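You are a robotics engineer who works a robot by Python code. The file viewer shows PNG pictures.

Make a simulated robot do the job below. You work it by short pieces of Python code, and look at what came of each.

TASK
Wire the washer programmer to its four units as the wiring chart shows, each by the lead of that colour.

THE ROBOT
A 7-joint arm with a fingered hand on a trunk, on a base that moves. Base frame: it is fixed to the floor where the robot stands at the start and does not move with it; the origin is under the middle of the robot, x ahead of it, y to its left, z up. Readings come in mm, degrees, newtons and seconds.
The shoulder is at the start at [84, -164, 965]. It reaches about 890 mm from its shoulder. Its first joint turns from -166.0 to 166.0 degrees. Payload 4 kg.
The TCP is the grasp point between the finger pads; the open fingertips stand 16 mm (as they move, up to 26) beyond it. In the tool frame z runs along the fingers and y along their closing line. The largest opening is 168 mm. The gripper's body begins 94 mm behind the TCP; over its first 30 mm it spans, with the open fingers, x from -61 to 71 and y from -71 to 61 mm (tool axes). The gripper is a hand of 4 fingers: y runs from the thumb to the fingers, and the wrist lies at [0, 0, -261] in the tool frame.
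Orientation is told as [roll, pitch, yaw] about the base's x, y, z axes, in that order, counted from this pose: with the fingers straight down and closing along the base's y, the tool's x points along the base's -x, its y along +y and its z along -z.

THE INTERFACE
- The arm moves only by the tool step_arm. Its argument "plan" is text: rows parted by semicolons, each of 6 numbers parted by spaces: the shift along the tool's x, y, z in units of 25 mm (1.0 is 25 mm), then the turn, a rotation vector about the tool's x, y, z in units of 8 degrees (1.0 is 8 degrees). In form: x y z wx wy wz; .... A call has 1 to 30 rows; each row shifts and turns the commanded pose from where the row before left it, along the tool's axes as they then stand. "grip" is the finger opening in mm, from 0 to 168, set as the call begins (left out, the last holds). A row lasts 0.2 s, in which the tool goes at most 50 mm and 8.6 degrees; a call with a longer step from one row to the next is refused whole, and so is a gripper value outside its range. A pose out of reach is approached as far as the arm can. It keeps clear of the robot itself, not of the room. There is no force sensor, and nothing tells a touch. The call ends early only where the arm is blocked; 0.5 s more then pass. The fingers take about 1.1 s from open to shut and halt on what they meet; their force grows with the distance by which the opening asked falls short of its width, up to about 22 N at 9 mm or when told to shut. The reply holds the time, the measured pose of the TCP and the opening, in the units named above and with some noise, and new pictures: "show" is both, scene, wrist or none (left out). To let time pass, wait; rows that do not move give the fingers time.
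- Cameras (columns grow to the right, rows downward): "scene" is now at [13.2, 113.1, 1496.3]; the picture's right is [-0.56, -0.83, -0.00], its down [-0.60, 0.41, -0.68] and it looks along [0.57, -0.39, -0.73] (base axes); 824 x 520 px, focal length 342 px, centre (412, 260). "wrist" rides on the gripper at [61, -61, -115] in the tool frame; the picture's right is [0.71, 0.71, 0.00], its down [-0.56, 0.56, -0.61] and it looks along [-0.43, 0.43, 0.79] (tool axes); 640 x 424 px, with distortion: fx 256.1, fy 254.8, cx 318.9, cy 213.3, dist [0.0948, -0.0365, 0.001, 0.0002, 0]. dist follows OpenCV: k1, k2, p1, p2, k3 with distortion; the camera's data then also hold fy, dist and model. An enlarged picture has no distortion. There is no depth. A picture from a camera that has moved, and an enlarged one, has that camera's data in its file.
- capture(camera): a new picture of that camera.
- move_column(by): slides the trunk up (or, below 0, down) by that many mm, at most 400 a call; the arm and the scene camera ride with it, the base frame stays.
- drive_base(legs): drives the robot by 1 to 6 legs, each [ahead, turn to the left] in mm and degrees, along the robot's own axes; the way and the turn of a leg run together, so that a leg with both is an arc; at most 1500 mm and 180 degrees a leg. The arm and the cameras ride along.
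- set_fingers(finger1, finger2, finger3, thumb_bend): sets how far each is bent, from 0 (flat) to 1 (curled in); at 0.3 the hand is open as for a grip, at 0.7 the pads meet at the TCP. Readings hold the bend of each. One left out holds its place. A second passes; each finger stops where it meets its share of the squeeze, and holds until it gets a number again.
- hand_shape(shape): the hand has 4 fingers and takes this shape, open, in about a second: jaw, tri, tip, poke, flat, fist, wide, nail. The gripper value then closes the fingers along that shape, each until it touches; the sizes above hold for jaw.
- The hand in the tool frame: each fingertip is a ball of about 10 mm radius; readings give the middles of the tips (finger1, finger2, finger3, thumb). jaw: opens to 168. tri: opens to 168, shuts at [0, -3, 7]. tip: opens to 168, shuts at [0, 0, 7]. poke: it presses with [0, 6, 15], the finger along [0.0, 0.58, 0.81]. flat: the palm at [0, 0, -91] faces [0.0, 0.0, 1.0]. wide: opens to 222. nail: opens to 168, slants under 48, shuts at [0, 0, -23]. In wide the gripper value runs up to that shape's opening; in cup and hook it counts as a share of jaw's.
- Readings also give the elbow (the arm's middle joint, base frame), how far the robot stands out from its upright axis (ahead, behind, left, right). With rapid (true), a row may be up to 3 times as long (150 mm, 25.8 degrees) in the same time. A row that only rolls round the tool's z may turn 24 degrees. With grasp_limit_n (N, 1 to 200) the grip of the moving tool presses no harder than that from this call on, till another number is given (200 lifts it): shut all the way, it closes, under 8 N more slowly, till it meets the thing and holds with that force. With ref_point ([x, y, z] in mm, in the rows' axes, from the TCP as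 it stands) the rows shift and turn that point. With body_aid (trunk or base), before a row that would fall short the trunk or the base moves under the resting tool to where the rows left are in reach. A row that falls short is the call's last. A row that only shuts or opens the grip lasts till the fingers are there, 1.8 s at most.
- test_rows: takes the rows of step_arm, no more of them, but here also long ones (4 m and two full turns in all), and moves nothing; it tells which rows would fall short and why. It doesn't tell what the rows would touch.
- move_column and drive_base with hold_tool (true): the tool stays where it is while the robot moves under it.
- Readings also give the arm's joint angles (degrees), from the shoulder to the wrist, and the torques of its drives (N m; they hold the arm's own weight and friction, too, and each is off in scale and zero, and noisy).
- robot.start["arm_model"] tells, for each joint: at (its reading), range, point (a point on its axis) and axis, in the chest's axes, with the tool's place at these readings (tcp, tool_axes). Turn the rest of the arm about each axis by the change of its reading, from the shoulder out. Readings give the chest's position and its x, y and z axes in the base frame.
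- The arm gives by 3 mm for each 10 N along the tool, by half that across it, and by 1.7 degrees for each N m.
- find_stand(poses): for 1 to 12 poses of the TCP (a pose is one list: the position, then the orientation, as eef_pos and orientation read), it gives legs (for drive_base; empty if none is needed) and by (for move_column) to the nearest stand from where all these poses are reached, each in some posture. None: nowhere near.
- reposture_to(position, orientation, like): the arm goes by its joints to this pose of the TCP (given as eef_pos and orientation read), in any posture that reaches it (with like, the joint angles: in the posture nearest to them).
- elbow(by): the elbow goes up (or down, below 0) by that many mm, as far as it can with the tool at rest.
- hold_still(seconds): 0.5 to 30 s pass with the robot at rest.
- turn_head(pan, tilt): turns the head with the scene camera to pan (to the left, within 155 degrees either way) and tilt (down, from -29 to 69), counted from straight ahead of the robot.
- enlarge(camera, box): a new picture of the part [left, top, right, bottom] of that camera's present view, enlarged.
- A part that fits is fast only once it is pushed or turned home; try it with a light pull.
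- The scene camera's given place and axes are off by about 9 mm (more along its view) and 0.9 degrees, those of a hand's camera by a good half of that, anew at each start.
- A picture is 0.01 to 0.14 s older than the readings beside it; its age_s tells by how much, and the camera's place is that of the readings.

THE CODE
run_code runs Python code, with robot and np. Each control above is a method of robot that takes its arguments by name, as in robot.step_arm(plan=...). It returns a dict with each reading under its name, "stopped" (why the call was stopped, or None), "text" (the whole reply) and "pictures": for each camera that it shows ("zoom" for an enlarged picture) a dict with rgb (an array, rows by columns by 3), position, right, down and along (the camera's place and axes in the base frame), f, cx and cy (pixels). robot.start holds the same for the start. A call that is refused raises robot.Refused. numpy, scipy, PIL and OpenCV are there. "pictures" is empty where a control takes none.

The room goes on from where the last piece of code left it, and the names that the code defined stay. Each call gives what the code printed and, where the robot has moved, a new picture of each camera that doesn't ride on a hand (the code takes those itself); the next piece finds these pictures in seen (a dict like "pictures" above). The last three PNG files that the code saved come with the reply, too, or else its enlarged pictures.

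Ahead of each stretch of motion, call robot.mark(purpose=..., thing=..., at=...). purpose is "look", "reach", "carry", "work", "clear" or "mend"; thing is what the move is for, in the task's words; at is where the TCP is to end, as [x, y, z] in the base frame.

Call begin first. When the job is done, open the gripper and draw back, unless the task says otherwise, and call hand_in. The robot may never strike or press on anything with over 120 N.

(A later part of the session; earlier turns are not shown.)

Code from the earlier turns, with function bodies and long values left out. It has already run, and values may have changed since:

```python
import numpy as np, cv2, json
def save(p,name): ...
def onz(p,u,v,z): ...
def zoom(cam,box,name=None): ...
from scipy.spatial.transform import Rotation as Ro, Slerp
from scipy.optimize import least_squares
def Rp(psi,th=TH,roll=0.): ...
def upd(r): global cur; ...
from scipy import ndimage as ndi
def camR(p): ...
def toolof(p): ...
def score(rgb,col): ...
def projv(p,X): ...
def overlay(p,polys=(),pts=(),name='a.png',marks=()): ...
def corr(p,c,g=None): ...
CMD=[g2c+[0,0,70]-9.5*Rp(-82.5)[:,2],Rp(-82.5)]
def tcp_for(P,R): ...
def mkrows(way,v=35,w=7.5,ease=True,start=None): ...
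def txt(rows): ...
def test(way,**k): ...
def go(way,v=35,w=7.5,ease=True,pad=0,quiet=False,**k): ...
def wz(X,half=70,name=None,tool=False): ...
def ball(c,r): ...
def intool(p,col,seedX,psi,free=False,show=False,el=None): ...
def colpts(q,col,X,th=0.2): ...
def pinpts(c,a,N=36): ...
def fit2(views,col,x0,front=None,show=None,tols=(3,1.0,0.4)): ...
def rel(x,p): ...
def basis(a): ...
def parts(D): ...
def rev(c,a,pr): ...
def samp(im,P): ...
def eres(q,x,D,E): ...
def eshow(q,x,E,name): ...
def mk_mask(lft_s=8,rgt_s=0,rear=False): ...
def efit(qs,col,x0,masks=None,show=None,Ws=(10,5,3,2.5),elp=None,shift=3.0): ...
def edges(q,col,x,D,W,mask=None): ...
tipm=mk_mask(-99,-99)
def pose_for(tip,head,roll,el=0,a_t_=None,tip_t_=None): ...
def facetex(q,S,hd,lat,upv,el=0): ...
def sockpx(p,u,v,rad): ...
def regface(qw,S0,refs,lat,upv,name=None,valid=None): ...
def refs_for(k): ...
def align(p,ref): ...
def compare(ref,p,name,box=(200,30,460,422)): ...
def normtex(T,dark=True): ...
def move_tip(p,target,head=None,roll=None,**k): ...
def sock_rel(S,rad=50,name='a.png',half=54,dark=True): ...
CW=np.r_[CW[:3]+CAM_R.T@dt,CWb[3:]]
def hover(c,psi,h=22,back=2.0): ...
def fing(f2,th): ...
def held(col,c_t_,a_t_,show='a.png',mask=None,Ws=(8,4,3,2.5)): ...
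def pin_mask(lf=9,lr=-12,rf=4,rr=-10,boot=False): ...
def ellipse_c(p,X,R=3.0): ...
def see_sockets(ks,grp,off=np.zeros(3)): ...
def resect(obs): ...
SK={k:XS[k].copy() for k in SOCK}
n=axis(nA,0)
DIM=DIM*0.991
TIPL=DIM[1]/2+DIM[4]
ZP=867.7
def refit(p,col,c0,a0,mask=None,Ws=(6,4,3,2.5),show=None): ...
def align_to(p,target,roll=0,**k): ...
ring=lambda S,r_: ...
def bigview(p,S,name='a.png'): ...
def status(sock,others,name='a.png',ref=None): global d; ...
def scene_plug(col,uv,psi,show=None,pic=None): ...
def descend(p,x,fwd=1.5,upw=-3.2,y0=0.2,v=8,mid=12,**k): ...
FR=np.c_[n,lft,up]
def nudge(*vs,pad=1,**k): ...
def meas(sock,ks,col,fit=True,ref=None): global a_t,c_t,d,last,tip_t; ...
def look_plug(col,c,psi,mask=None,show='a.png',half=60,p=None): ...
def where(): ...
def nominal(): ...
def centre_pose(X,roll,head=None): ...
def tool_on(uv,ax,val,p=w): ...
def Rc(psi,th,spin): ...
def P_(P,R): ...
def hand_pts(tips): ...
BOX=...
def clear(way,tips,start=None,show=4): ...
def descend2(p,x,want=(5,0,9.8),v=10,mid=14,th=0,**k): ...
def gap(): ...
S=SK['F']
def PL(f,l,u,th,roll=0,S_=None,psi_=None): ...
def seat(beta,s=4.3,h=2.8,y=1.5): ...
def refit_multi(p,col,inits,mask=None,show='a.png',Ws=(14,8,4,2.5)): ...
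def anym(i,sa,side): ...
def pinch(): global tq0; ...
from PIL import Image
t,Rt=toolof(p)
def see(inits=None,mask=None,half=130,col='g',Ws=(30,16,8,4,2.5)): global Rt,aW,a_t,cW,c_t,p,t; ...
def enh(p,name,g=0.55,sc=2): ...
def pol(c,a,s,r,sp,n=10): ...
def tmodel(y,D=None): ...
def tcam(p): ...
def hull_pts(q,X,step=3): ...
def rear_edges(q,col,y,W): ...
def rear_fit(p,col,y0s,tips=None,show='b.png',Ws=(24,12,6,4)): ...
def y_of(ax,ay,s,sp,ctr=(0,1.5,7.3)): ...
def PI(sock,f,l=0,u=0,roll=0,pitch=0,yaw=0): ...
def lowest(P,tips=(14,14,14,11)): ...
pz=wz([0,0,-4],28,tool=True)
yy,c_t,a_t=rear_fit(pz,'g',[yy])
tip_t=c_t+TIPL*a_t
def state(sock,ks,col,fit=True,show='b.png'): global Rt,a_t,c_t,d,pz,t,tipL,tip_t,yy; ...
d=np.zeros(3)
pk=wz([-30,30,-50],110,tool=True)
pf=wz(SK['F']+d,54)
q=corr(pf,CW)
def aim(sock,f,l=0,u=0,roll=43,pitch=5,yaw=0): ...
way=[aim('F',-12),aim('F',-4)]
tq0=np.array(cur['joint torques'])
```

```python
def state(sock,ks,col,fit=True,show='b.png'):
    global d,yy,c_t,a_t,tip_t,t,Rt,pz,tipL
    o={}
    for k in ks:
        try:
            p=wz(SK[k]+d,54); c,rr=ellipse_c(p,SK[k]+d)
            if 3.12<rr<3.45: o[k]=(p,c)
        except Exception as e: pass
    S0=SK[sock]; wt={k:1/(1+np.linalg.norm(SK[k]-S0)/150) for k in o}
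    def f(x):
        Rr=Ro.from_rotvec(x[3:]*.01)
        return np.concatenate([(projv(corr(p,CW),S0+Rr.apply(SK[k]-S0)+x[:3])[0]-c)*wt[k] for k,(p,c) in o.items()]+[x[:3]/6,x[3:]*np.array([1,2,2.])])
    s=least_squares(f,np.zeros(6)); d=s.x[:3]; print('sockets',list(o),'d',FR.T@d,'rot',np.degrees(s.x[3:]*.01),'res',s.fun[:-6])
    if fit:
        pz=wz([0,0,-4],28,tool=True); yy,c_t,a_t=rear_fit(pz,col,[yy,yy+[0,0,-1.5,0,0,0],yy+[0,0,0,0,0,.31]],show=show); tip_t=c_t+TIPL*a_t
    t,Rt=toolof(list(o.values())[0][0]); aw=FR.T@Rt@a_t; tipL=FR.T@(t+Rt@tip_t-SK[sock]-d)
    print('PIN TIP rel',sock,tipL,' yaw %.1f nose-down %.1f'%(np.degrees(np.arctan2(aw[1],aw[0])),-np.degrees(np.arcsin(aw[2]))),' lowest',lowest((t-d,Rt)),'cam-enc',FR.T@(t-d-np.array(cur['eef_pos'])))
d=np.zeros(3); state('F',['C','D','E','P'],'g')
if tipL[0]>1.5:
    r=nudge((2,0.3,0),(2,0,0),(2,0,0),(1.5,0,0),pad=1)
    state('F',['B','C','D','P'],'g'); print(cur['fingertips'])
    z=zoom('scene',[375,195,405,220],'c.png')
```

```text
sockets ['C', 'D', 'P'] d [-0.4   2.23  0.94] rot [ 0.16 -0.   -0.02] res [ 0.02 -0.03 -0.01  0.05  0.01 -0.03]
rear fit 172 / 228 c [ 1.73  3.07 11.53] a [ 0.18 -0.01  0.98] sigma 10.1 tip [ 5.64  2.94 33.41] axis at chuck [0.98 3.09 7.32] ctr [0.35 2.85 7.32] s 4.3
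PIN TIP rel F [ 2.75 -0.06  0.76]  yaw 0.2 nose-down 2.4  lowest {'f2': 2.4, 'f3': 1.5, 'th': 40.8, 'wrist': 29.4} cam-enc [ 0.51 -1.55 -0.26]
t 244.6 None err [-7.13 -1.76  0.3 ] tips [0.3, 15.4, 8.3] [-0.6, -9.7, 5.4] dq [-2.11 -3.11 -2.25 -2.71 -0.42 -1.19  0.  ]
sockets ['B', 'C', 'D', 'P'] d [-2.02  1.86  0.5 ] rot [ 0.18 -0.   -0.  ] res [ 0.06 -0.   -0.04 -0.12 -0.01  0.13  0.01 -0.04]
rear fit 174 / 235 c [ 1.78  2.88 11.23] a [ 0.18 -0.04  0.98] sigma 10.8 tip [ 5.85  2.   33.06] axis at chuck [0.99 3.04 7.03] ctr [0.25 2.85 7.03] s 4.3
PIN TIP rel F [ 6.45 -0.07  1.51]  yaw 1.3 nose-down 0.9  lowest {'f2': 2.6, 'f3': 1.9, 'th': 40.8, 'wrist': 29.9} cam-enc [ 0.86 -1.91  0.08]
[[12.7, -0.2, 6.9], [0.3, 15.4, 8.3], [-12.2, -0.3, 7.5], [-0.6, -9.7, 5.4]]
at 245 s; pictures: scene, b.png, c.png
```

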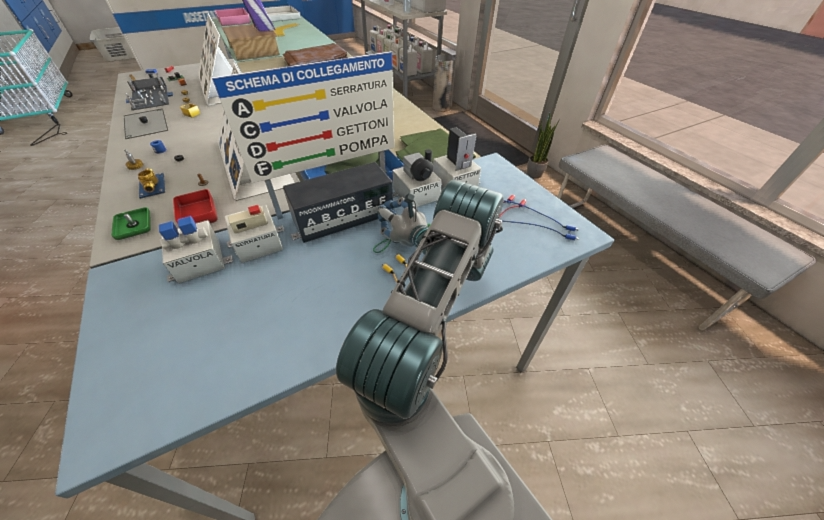

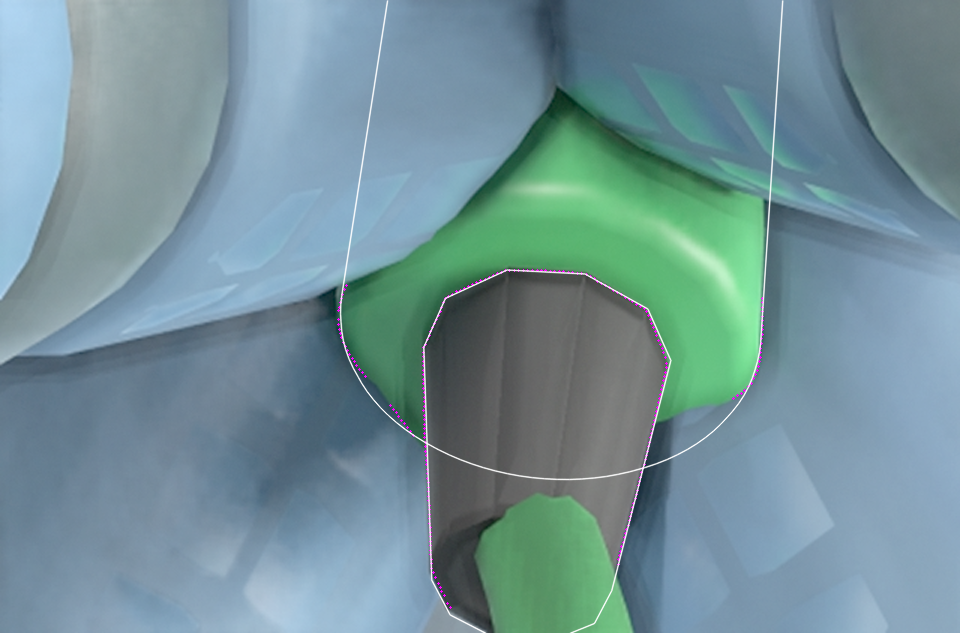

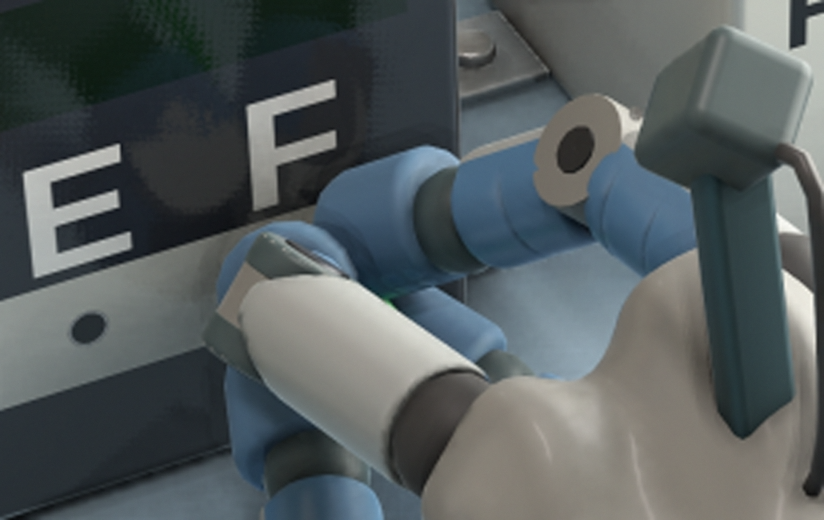

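```python
r=nudge((1.5,0.3,0),(1.5,0,0),pad=1)
state('F',['B','C','D','P'],'g'); print(cur['fingertips'])
z=zoom('scene',[375,195,405,220],'c.png')
```

```text
t 245.5 None err [-6.63 -0.91  0.4 ] tips [0.3, 15.4, 8.3] [-0.6, -9.7, 5.4] dq [-1.42 -3.08 -2.61 -2.89 -0.89 -0.99  0.04]
sockets ['B', 'C', 'D', 'P'] d [-2.09  1.34 -0.59] rot [ 0.24 -0.01  0.05] res [ 0.16 -0.03 -0.12 -0.07 -0.02  0.1   0.02 -0.03]
rear fit 166 / 231 c [ 2.05  2.74 11.22] a [ 0.2  -0.04  0.98] sigma 12.0 tip [ 6.55  1.77 32.97] axis at chuck [1.19 2.93 7.03] ctr [0.25 2.85 7.03] s 4.3
PIN TIP rel F [ 9.86 -0.02  1.9 ]  yaw 0.7 nose-down -0.0  lowest {'f2': 2.3, 'f3': 1.6, 'th': 40.6, 'wrist': 29.7} cam-enc [ 0.7  -2.66 -0.28]
[[12.7, -0.2, 6.9], [0.3, 15.4, 8.3], [-12.2, -0.3, 7.5], [-0.6, -9.7, 5.4]]
at 246 s; pictures: scene, b.png, c.png
```

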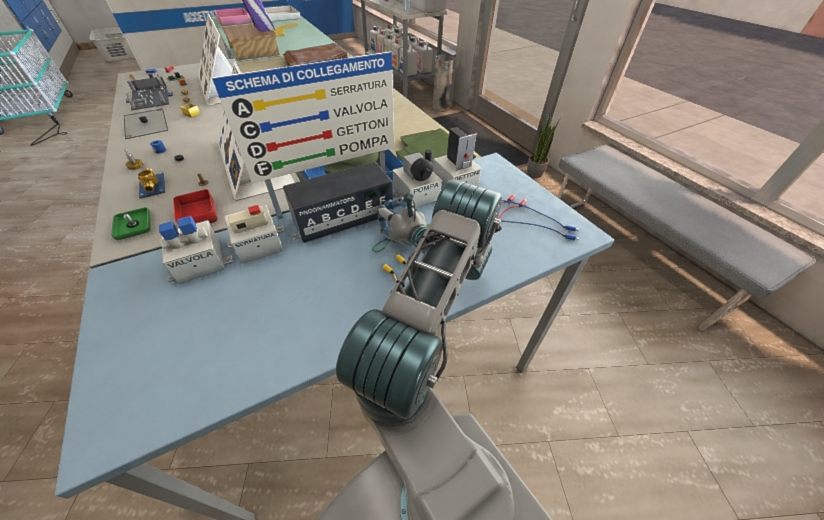

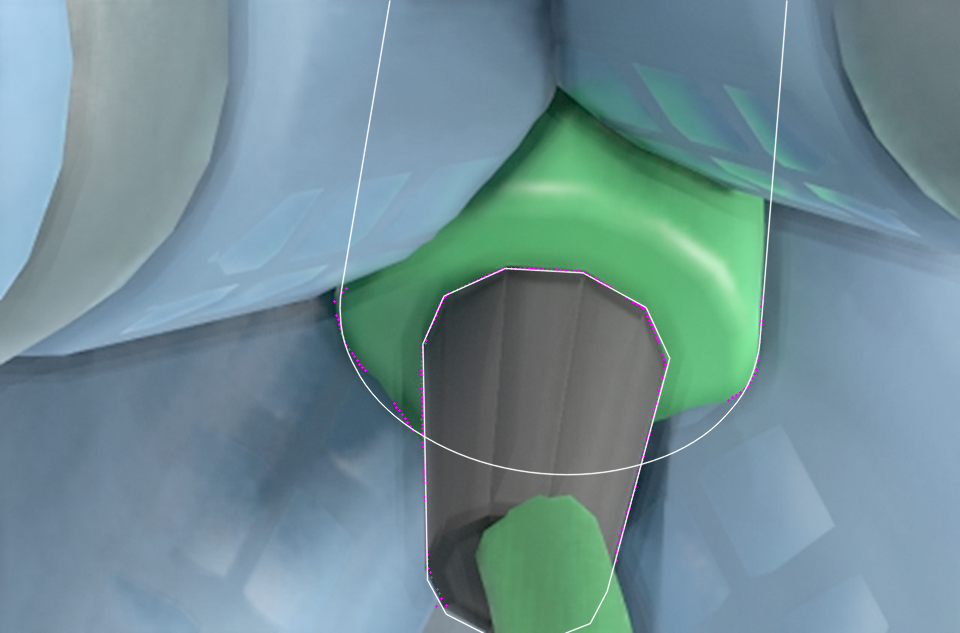

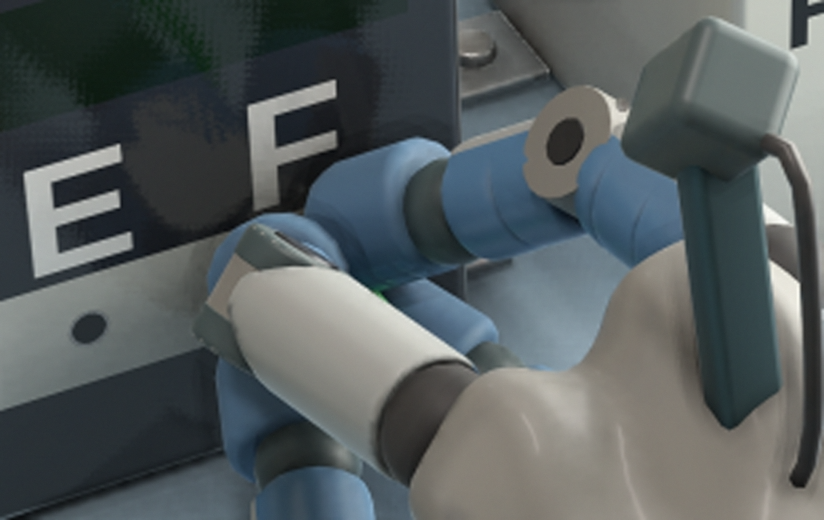

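```python
r=nudge((2.2,0,0),pad=1)
state('F',['B','C','D','P'],'g'); e0=FR.T@(np.array(cur['eef_pos'])-CMD[0]); f0=tipL[0]
back=-(abs(e0[0])-2.1+1.8)
r=nudge((back/2,0,0),(back/2,0,0),pad=1)
state('F',['B','C','D','P'],'g'); print(cur['fingertips'])
```

```text
t 246.0 None err [-8.62 -0.99  0.5 ] tips [0.3, 15.4, 8.3] [-0.6, -9.7, 5.4] dq [-1.78 -3.31 -3.33 -3.65 -0.97 -1.45 -0.01]
sockets ['B', 'C', 'D', 'P'] d [-2.23  1.26 -0.53] rot [ 0.25 -0.01  0.06] res [ 0.19 -0.04 -0.17 -0.05 -0.    0.08  0.02 -0.02]
rear fit 170 / 237 c [ 1.91  2.77 11.02] a [ 0.2  -0.04  0.98] sigma 11.9 tip [ 6.38  1.78 32.78] axis at chuck [1.09 2.96 7.03] ctr [0.25 2.85 7.03] s 4.1
PIN TIP rel F [10.   -0.01  1.82]  yaw 0.8 nose-down 0.1  lowest {'f2': 2.4, 'f3': 1.7, 'th': 40.6, 'wrist': 29.9} cam-enc [ 0.86 -2.67 -0.33]
t 246.7 None err [-0.92 -0.85  0.4 ] tips [0.3, 15.4, 8.3] [-0.6, -9.7, 5.4] dq [ 0.42 -0.9  -0.67 -0.77 -0.92  0.07 -0.03]
sockets ['B', 'C', 'D', 'P'] d [-2.28  1.78 -0.01] rot [ 0.25 -0.01  0.02] res [ 0.11 -0.12 -0.08  0.01 -0.02  0.12  0.02 -0.05]
rear fit 165 / 226 c [ 2.4   2.54 11.49] a [ 0.22 -0.06  0.97] sigma 13.3 tip [ 7.31  1.15 33.13] axis at chuck [1.38 2.83 7.03] ctr [0.25 2.85 7.03] s 4.6
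PIN TIP rel F [10.02 -0.04  2.88]  yaw 0.7 nose-down -1.7  lowest {'f2': 2.3, 'f3': 1.5, 'th': 40.6, 'wrist': 29.5} cam-enc [ 0.93 -2.7  -0.29]
[[12.7, -0.2, 6.9], [0.3, 15.4, 8.3], [-12.2, -0.3, 7.5], [-0.6, -9.7, 5.4]]
at 247 s; pictures: scene, b.png
```

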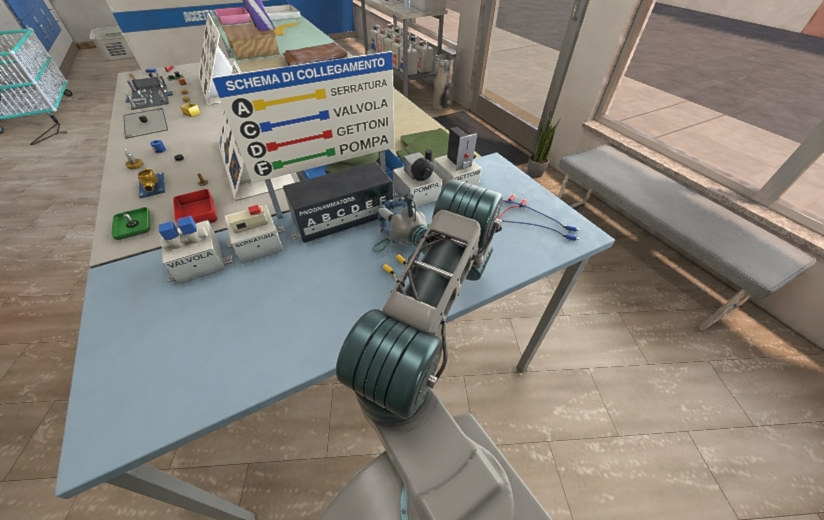

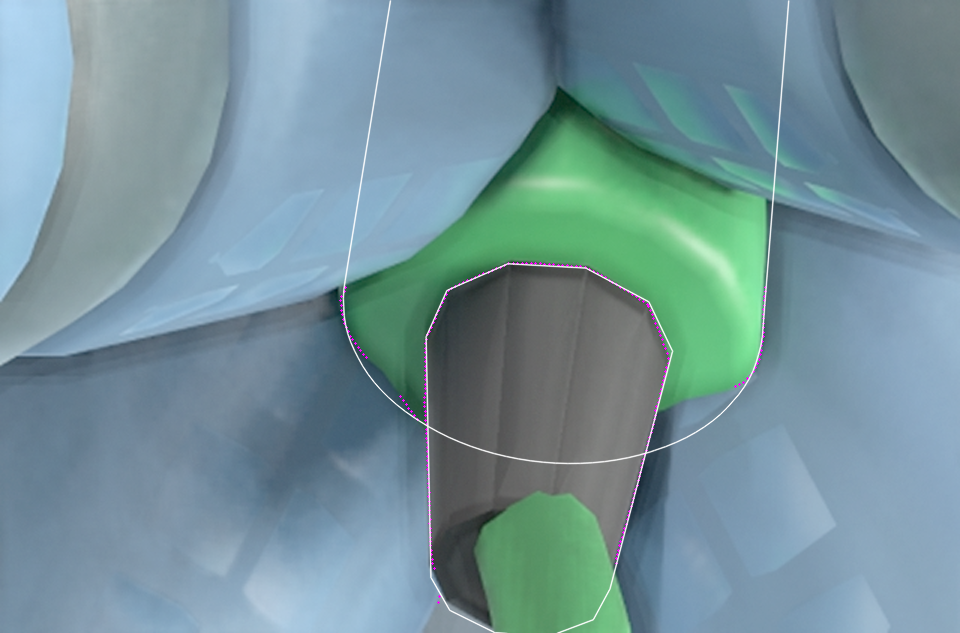

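```python
def rel_way(*vs,R=None):
    return [(CMD[0]+FR@np.array(v,float),CMD[1] if R is None else R) for v in vs]
robot.mark(purpose='clear',thing='green plug in socket F',at=list(map(float,CMD[0]+FR@[-85,-25,40])))
r=upd(robot.step_arm(plan=txt([np.r_[CMD[1].T@(FR@[1.5,0,1.0])/25,0,0,0],np.zeros(6)]),grip=22)); CMD[0]=CMD[0]+FR@[1.5,0,1.0]; print(r['fingertips'])
r=go(rel_way((-26,0,2)),v=12,ease=False)
r=go(rel_way((-25,-6,12),(-60,-25,35)),v=18,grip=70)
w=robot.capture(camera='wrist')['pictures']['wrist']; Image.fromarray(w['rgb']).resize((1280,848),Image.LANCZOS).save('a.png')
z=zoom('scene',[350,190,460,290],'c.png')
```

```text
[[21.1, 0.4, 6.9], [0.3, 22.2, 6.7], [-21.4, 0.5, 6.4], [0.3, -21.9, 6.8]]
t 248.7 err [-2.21 -0.13 -0.2 ] [ 0.2   0.23 -0.38] q [0.1, 65.7, 64.6, 102.7, -74.3, -20.0, 61.8] 
 bend [0.65, 0.64, 0.65, 0.65] tips [0.0, 20.8, 7.5] [1.0, -20.2, 6.9] chest z 1092.3
t 250.4 err [-3.07 -1.46  1.4 ] [ 0.2   0.23 -0.38] q [2.7, 74.3, 56.3, 113.2, -77.9, -9.7, 56.9] 
 bend [0.53, 0.53, 0.53, 0.53] tips [-0.1, 45.5, 6.8] [-0.4, -45.0, 7.0] chest z 1092.3
at 250 s; pictures: scene, a.png, c.png
```

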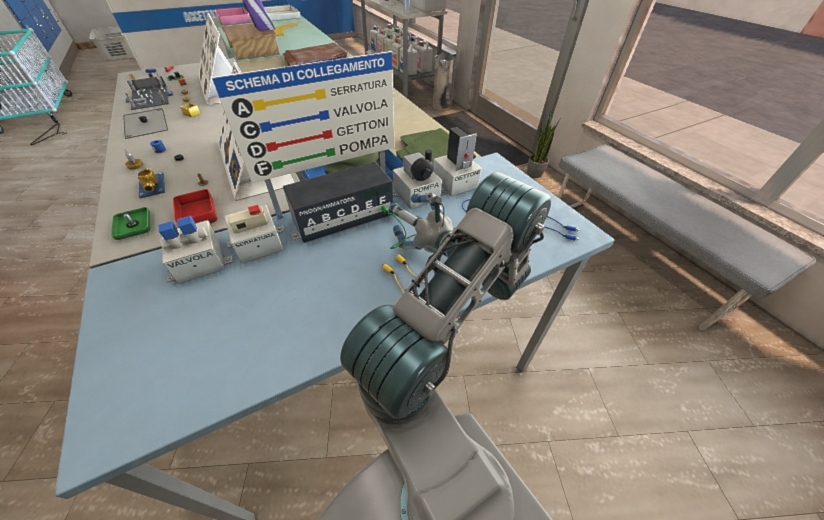

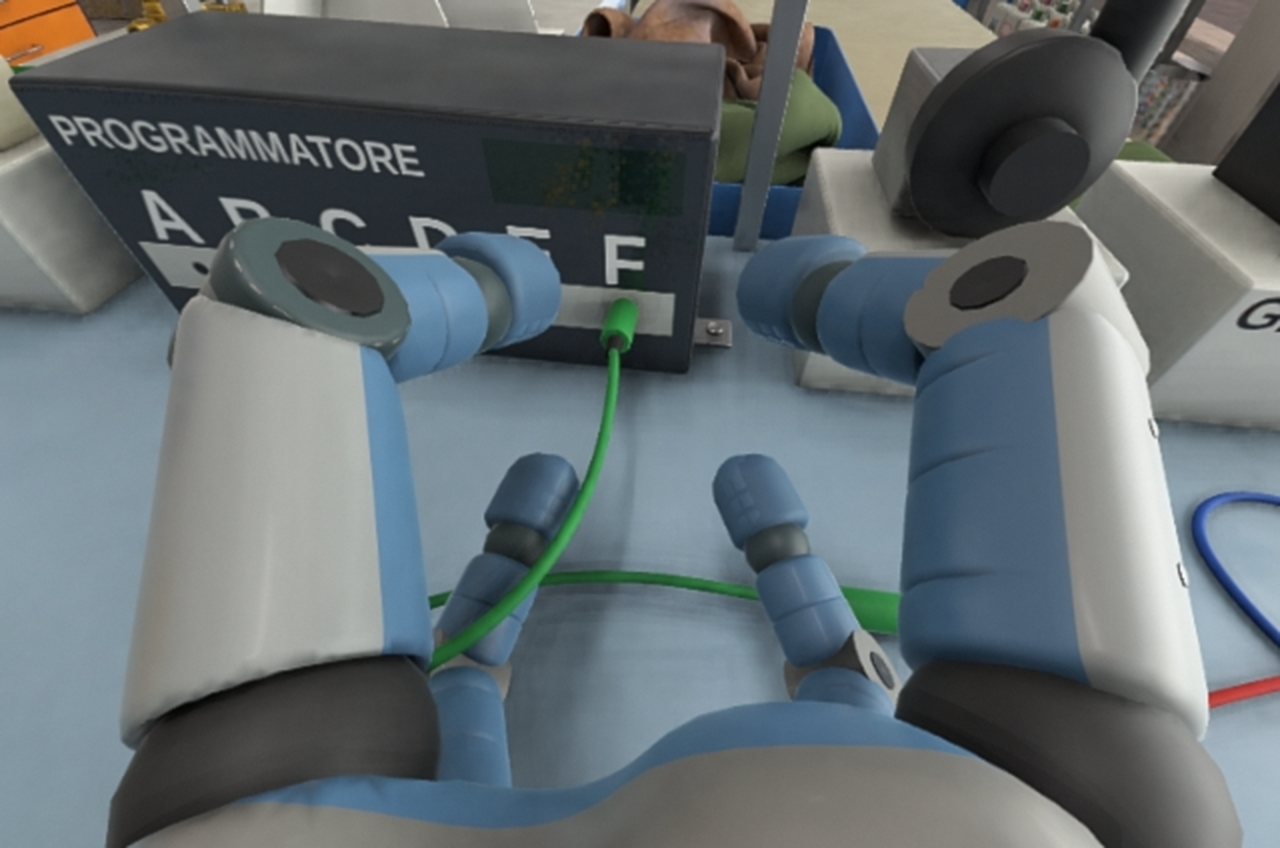

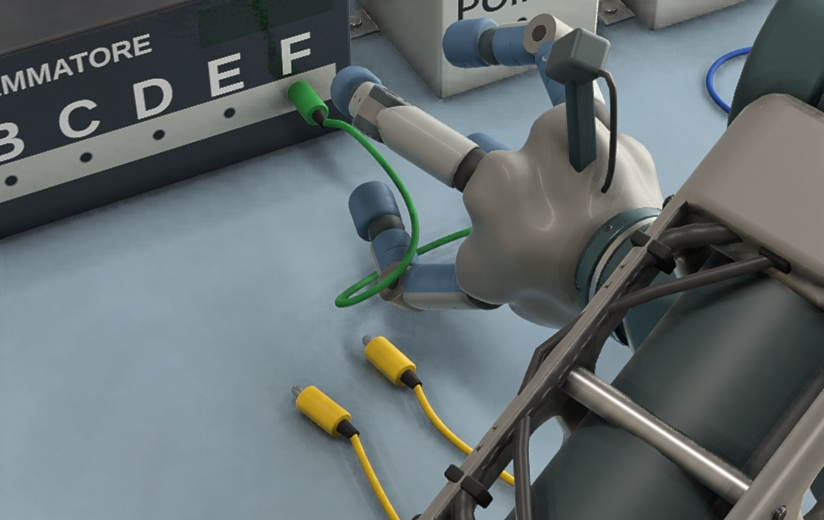

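```python
zz=zoom('wrist',[385,270,485,336]); save(zz,'a.png'); q=corr(zz,CW)
S_=score(zz['rgb'],'g'); m=ndi.binary_erosion(S_>.22,iterations=25); vv,uu=np.nonzero(m)
X=onz(q,uu.mean(),vv.mean(),ZP); print(X,FR.T@(X-S), onz(q,uu.min()-25,vv[uu.argmin()],ZP))
print(FR.T@(CMD[0]+7*CMD[1][:,2]-S))
```

```text
[ 607.9  -372.41  867.7 ] [-121.6  -106.35  -33.2 ] [ 612.48 -363.13  867.7 ]
[-101.52  -18.82   41.02]
at 250 s; pictures: a.png
```

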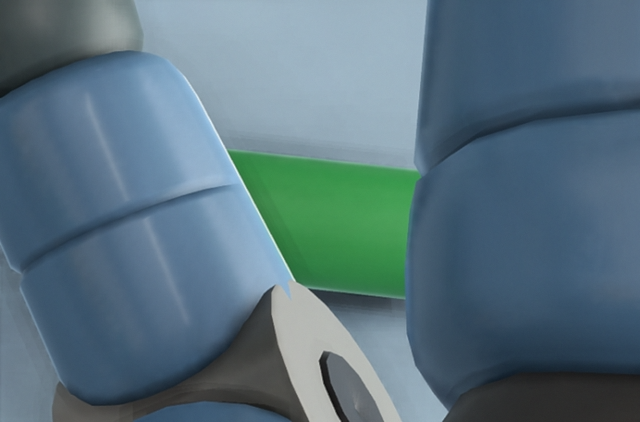

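```python
cg=np.array([608,-372,ZP]); psi=-103
Rl=Rp(psi,0); Pl=cg-Rl@np.array([3.5,0,9.2])+[0,0,42]
w1=rel_way((-12,-25,2),(-30,-55,12))
Rm=Slerp([0,1],Ro.from_matrix([CMD[1],Rl]))(0.5).as_matrix()
way=w1+[((w1[-1][0]+Pl)/2+[0,0,22],Rm),(Pl,Rl)]
print(np.degrees(Ro.from_matrix(Rl@CMD[1].T).magnitude()))
test(way,v=25,w=8.2); clear(way,[45,45,45,45],show=5)
```

```text
97.43612412644943
16 rows: every row is in reach
fingertips at the last pose, as now bent (base frame): [[596.0, -412.0, 913.0], [563.0, -359.0, 913.0], [617.0, -325.0, 913.0], [650.0, -379.0, 913.0]]
clear: [(31.0, 'table', 'f3', 0.02), (36.8, 'table', 'f3tip', 0.02), (45.7, 'inlet', 'th', 1.0), (49.7, 'P', 'th', 1.0), (59.4, 'P', 'thtip', 1.0)]
at 250 s; pictures: scene
```

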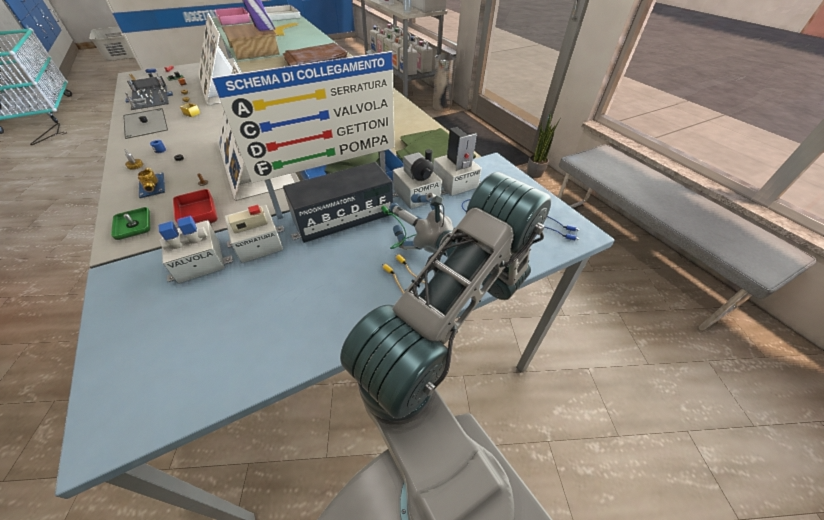

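```python
robot.mark(purpose='reach',thing='green lead, plug for POMPA',at=list(map(float,Pl-[0,0,42])))
r=go(way,v=25,w=8.2,grip=64)
w=robot.capture(camera='wrist')['pictures']['wrist']; Image.fromarray(w['rgb']).resize((1280,848),Image.LANCZOS).save('c.png')
p,x=look_plug('g',cg,psi)
```

```text
t 254.0 err [-2.69 -1.11  1.7 ] [ 0.24  0.15 -0.3 ] q [14.8, 26.2, 49.9, 57.5, -0.2, 72.9, 153.0] 
 bend [0.55, 0.55, 0.55, 0.55] tips [0.6, 42.1, 6.3] [-0.5, -40.7, 5.7] chest z 1092.3
efit [558.15 -51.33  77.03 -91.41  -0.  ] sd [ 3.09 12.41 28.93  0.64  0.03] res 0.05 [[26, 1, 0]]
 in tool [-297.28  117.77  844.36] axis [ 0.98 -0.21 -0.  ] fwd 381.9 up -802.3
at 254 s; pictures: scene, c.png, a.png
```

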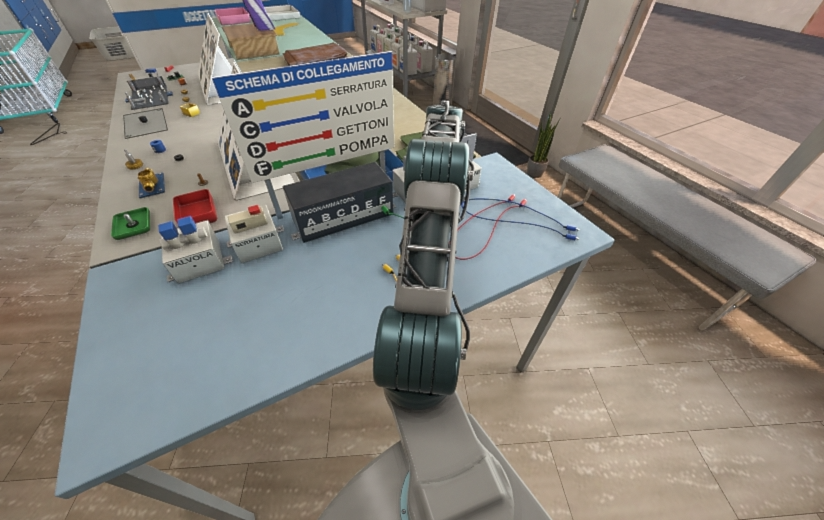

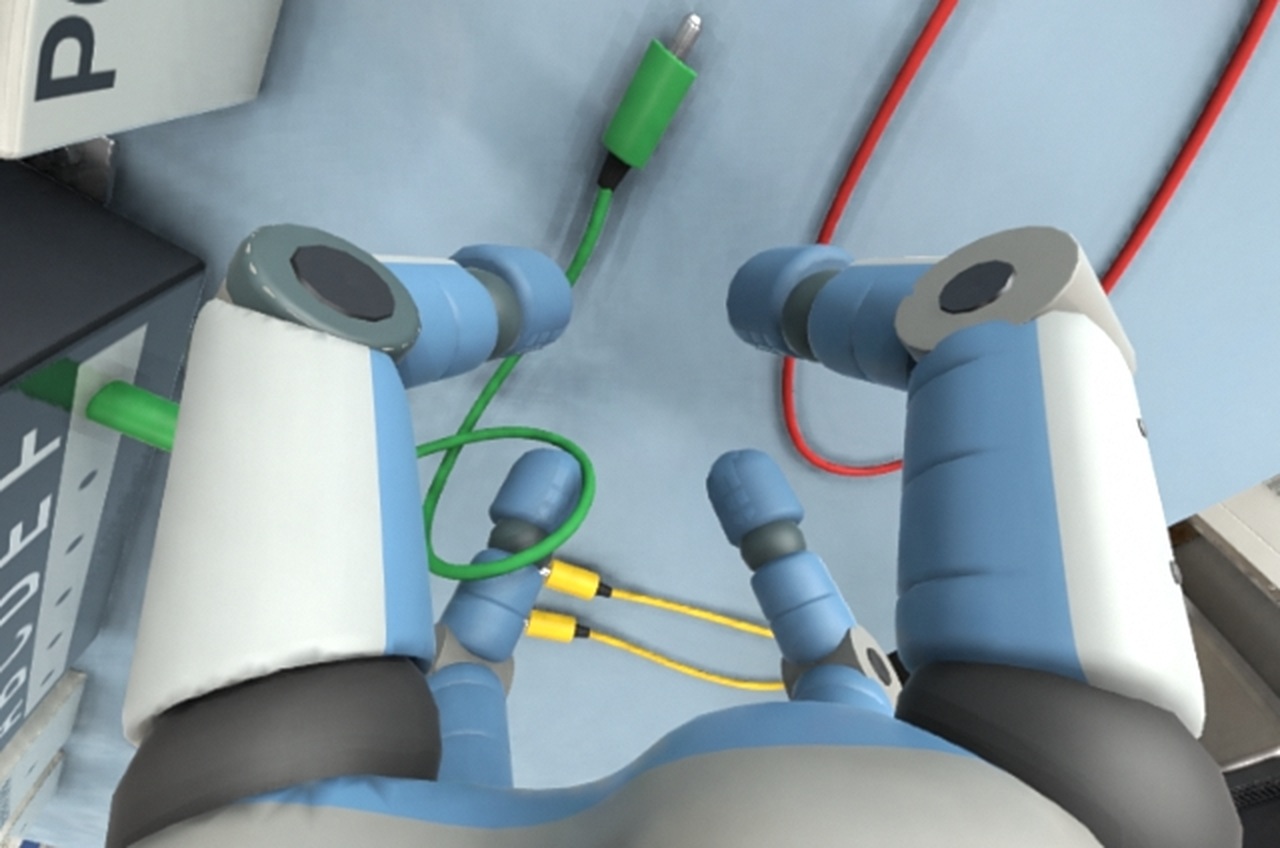

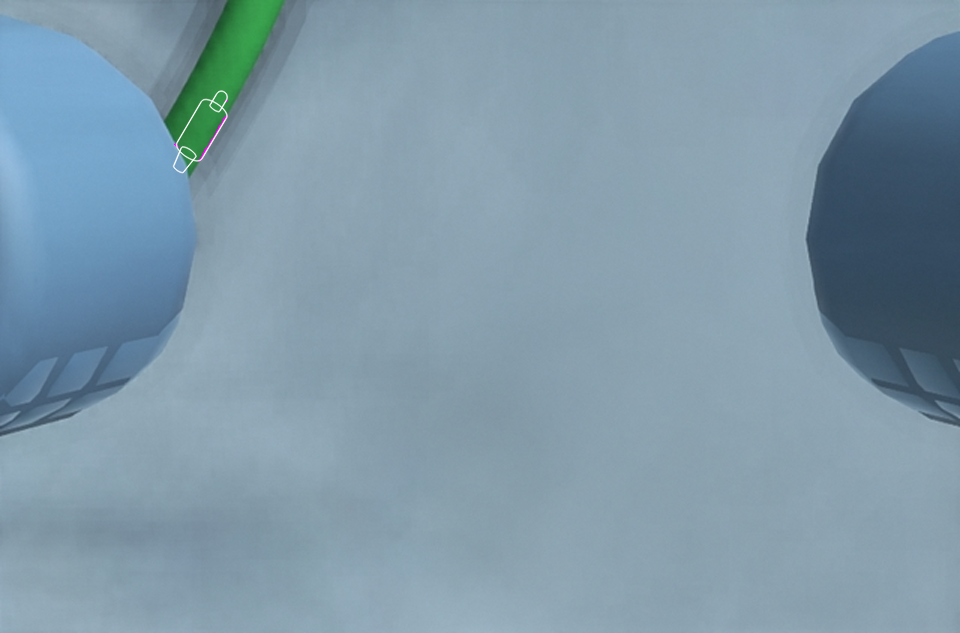

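```python
q=corr(w,CW)
zz=zoom('wrist',[275,5,385,100]); q=corr(zz,CW); S_=score(zz['rgb'],'g'); m=ndi.binary_erosion(S_>.22,iterations=20); vv,uu=np.nonzero(m); X=onz(q,uu.mean(),vv.mean(),ZP); print(X)
p,x=look_plug('g',X,-108,p=zz); print(FR.T@(x[:3]-S), FR.T@(x[:3]-SK['P']))
print(BOX)
for dpsi in (0,):
    Rl=Rp(x[3],0); Pg=x[:3]-Rl@np.array([3.5,0,9.2]); clear([(Pg+[0,0,42],Rl),(Pg,Rl)],[42,20,105,20],show=8); test([(Pg+[0,0,42],Rl),(Pg,Rl)])
```

```text
[ 641.51 -426.75  867.7 ]
efit [ 641.38 -426.18  867.9   -90.86   -0.01] sd [0.01 0.01 0.1  0.03 0.03] res 0.25 [[389, 48, 110]]
 in tool [ 46.34 -47.39  52.18] axis [ 0.98 -0.22 -0.  ] fwd 64.7 up 0.8
[ -83.07 -156.63  -33.  ] [-83.18 -11.1  -33.01]
[('prog', 'F', (0, 115), (-34, 245), (-40, 79)), ('P', 'P', (0, 95), (-58, 58), (-40, 39)), ('G', 'G', (0, 95), (-58, 58), (-40, 39)), ('S', 'S', (0, 95), (-58, 58), (-40, 39)), ('V', 'V', (0, 95), (-58, 58), (-40, 39)), ('pump', 'P', (18, 100), (-40, 36), (39, 110)), ('inlet', 'P', (-2, 20), (-14, 14), (59, 87)), ('coin', 'G', (15, 70), (-31, 31), (39, 152)), ('coil', 'V', (15, 75), (-40, 40), (39, 104)), ('lock', 'S', (10, 80), (-40, 40), (39, 88)), ('chart', 'D', (115, 140), (-140, 300), (90, 420))]
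clear: [(-0.7, 'table', 'f1tip', 1.0), (13.4, 'inlet', 'th', 0.61), (14.5, 'table', 'f2', 1.0), (15.4, 'P', 'th', 0.83), (20.0, 'pump', 'cam', 1.0), (40.1, 'coin', 'cam', 1.0), (41.3, 'P', 'thtip', 1.0), (43.1, 'G', 'cam', 1.0)]
5 rows: would fall short: row 3 (row 3: the arm can't take that pose from this posture; short by 7.0 mm and 1.0 degrees; another posture of the arm reaches the last pose; with body_aid the robot looks for a place from which the rows are in reach)
fingertips at the last pose, as now bent (base frame): [[638.0, -464.0, 872.0], [597.0, -422.0, 871.0], [640.0, -381.0, 871.0], [680.0, -424.0, 872.0]]
at 254 s; pictures: scene, a.png
```

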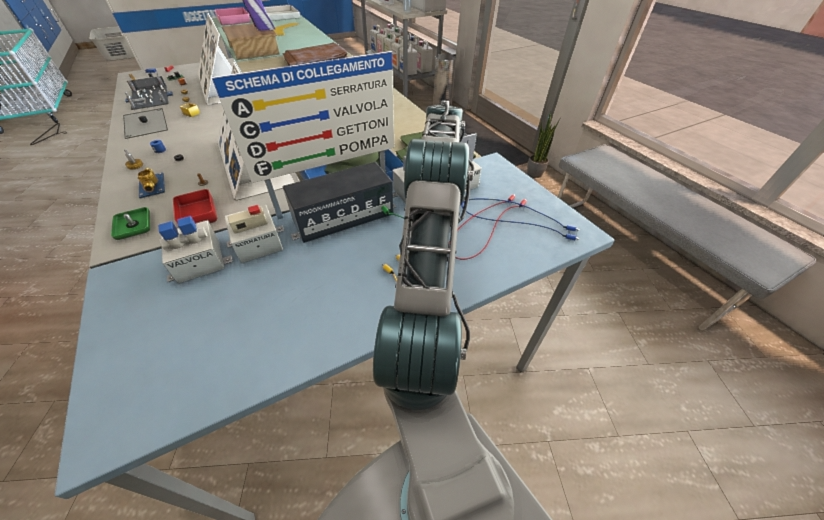

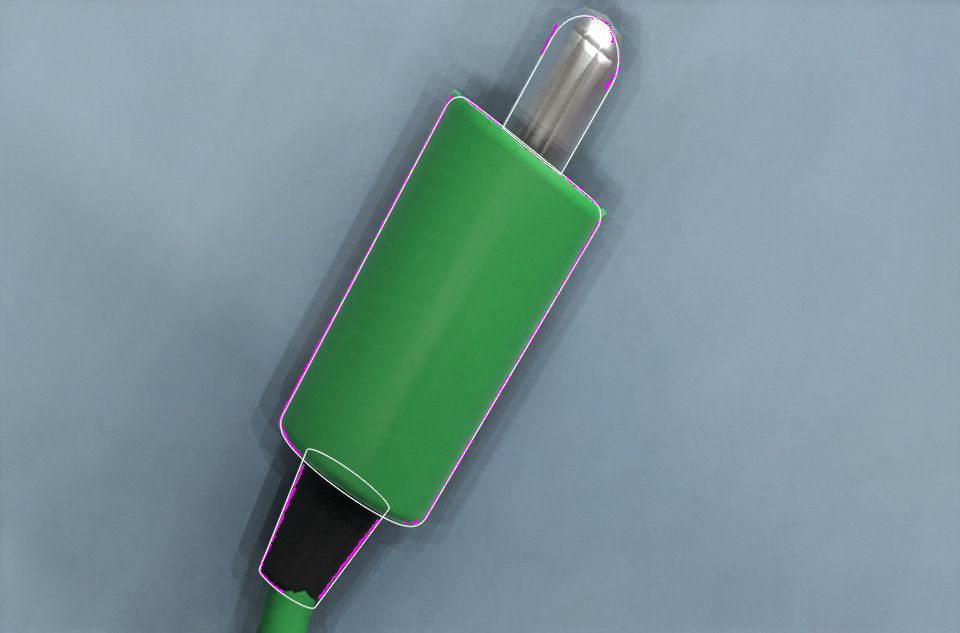

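```python
AM=robot.start['arm_model']; print(AM)
print(cur['elbow'],cur['chest position'],cur['joint angles'])
for roll in (0,2,-2,4,-4):
    Rl=Rp(x[3],0,roll); Pg=x[:3]-Rl@np.array([3.5,0,9.2]); rows,_=mkrows([(Pg+[0,0,30],Rl),(Pg,Rl)]); print(roll,(Pg-261*Rl[:,2]),robot.test_rows(plan=txt(rows))['text'].split('\n')[0][:150])
```

```text
{'at': [81.68, -58.54, -11.86, 77.14, 0.0, 114.72, -113.14], 'range': [[-164.0, 164.0], [-135.0, 135.0], [-84.0, 118.0], [2.0, 147.0], [-84.0, 84.0], [-115.0, 115.0], [-172.0, 172.0]], 'point': [[60.0, 0.0, -159.7], [84.0, -164.2, -79.7], [84.0, -164.2, 0.1], [66.8, -156.8, 264.1], [229.7, -226.4, 385.3], [292.2, -253.2, 416.6], [292.2, -253.2, 346.6]], 'axis': [[0.0, 0.0, -1.0], [0.0, 0.0, -1.0], [0.3931, 0.9195, -0.0001], [0.3931, 0.9195, -0.0001], [0.3846, -0.1644, -0.9083], [0.393, 0.9195, -0.0001], [0.0, -0.0001, -1.0]], 'slides': [False, False, False, False, False, False, False], 'tcp': [292.2, -253.2, 155.8], 'tool_axes': [[-1.0, -0.0001, 0.0], [-0.0001, 1.0, -0.0001], [0.0, -0.0001, -1.0]]}
[389.5, -184.2, 1231.5] [-1.1, 0.0, 1092.3] [14.8, 26.2, 49.9, 57.5, -0.2, 72.9, 153.0]
0 [ 641.43 -422.68 1138.1 ] every row is in reach
2 [ 632.   -422.54 1137.94] every row is in reach
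-2 [ 650.86 -422.82 1137.94] would fall short: row 3 (row 3: the arm can't take that pose from this posture; short by 24.0 mm and 3.0 degrees; no clear posture reaches the last po
4 [ 622.59 -422.4  1137.44] every row is in reach
-4 [ 660.28 -422.97 1137.44] would fall short: row 2, 3 (row 2: the arm can't take that pose from this posture; short by 9.0 mm and 2.0 degrees; no clear posture reaches the last
at 254 s; pictures: scene
```

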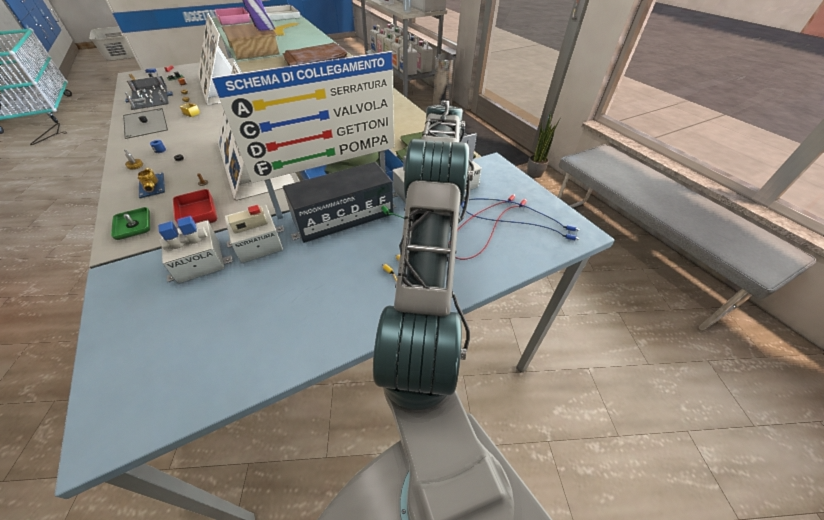

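```python
Rl=Rp(x[3],0,1.0); Pg=x[:3]-Rl@np.array([3.0,0,9.2])
robot.mark(purpose='reach',thing='green lead, plug for POMPA',at=list(map(float,Pg)))
r=upd(robot.set_fingers(finger2=0.645,thumb_bend=0.645,finger3=0.22)); print(r['clock'],r['fingertips'])
way=[(Pg+[-6,6,30],Rl),(Pg+[0,0,24],Rl)]
test(way,v=14); r=go(way,v=14,pad=0); print(r['fingertips'])
w=robot.capture(camera='wrist')['pictures']['wrist']; Image.fromarray(w['rgb']).resize((1280,848),Image.LANCZOS).save('c.png')
p,x=look_plug('g',x[:3],x[3])
```

```text
255.2 [[41.3, -0.2, 6.1], [-0.1, 23.4, 6.9], [-76.3, -0.1, 6.6], [0.5, -21.8, 6.9]]
6 rows: every row is in reach
fingertips at the last pose, as now bent (base frame): [[638.0, -464.0, 896.0], [617.0, -423.0, 895.0], [640.0, -341.0, 895.0], [661.0, -424.0, 895.0]]
t 257.7 err [-4.07  0.18  1.1 ] [-0.3   0.2   0.06] q [36.0, 1.6, 69.5, 24.5, -3.2, 85.2, 146.8] 
 bend [0.55, 0.64, 0.22, 0.64] tips [-0.9, 22.4, 7.0] [0.5, -21.8, 6.9] chest z 1089.4
[[41.3, -0.2, 6.1], [-0.9, 22.4, 7.0], [-103.3, -0.8, 2.4], [0.5, -21.8, 6.9]]
efit [ 644.44 -423.27  870.12  -93.53   -0.01] sd [0.04 0.04 0.1  0.05 0.03] res 0.1 [[249, 49, 0]]
 in tool [-1.75 -5.95 33.77] axis [1.   0.05 0.  ] fwd 17.7 up -20.2
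at 258 s; pictures: scene, c.png, a.png
```

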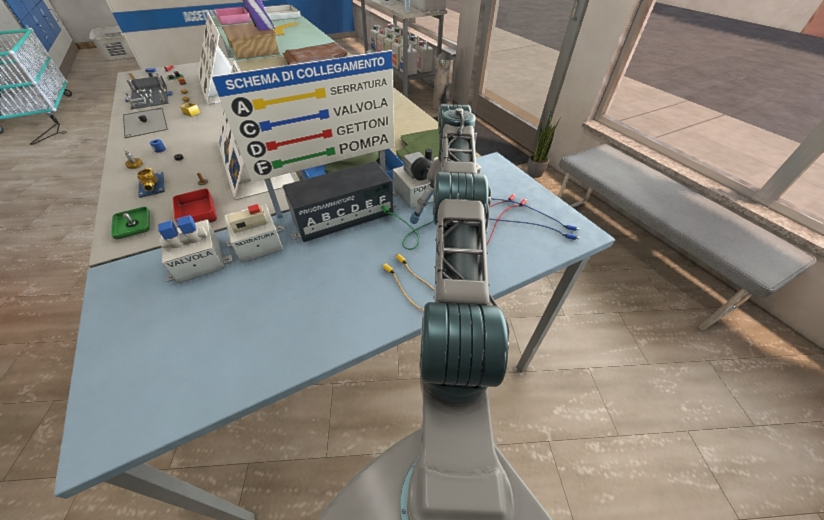

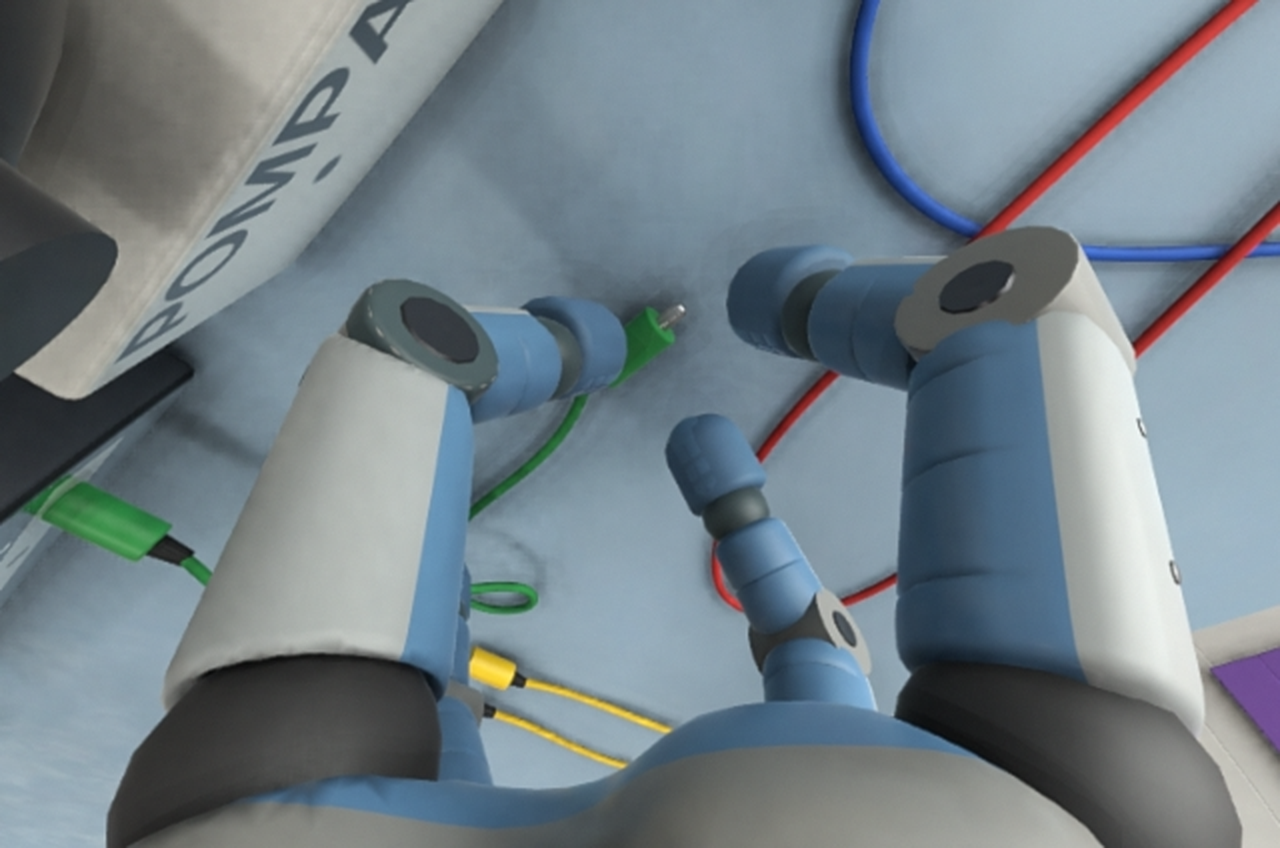

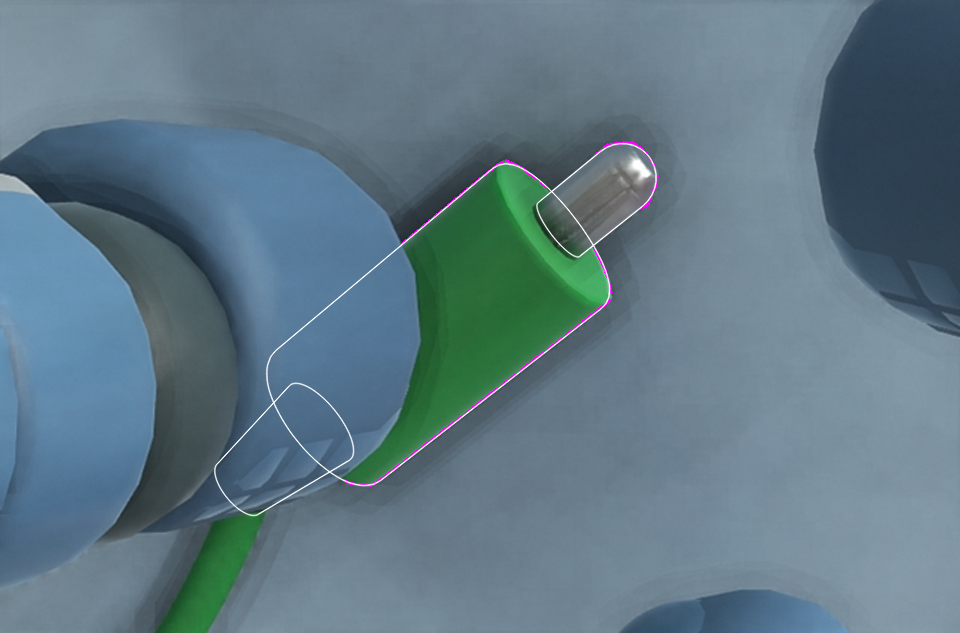

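```python
def descend3(p,x,want=(3,0,9.0),v=10,mid=13,roll=0,**k):
    t,Rt=toolof(p); q=corr(p,CW); c=(x[:3]+onz(q,*projv(q,x[:3])[0],ZP))/2
    R=Rp(x[3],0,roll); Rn=R@Rt.T@CMD[1]; tw=c-R@np.array(want,float); pn=CMD[0]+tw-t; print('shift',tw-t)
    way=([(pn+[0,0,mid],Rn)] if (t-tw)[2]>mid+3 else [])+[(pn,Rn)]
    rows,_=mkrows(way,v=v); tx=robot.test_rows(plan=txt(rows))['text']
    if 'every row' not in tx: print(tx); return None
    return go(way,v=v,pad=1,**k)
r=descend3(p,x,roll=2.0,grasp_limit_n=5)
if r:
    p1=wz([4,0,10],60,tool=True); c1,a1=refit_multi(p1,'g',[(np.array([3+i,j,9.3]),np.array([1.,0,0])) for i in (-2,1) for j in (-2,0,2)],mask=tipm); print(r['fingertips'])
```

```text
shift [  5.94   5.03 -25.89]
t 258.8 err [-2.61 -1.95  3.5 ] [0.17 0.19 0.03] q [38.5, -1.2, 71.4, 26.1, -8.5, 81.0, 155.3] 
 bend [0.55, 0.65, 0.22, 0.64] tips [-0.2, 20.6, 6.0] [0.5, -21.8, 6.9] chest z 1090.1
efit [ 641.81 -422.29  870.42  -93.43    0.22] sd [0.03 0.03 0.06 0.07 0.13] res 0.1 [[384, 62, 94]]
 in tool [2.86 1.68 8.98] axis [ 1.   -0.   -0.01] fwd 3.4 up 0.6
 tip [25.09  1.62  8.77]
 score 421 beta -0.6 s 2.8 h 2.0
[[41.3, -0.2, 6.1], [-0.2, 20.6, 6.0], [-103.3, -0.8, 2.4], [0.5, -21.8, 6.9]]
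at 259 s; pictures: scene, a.png
```

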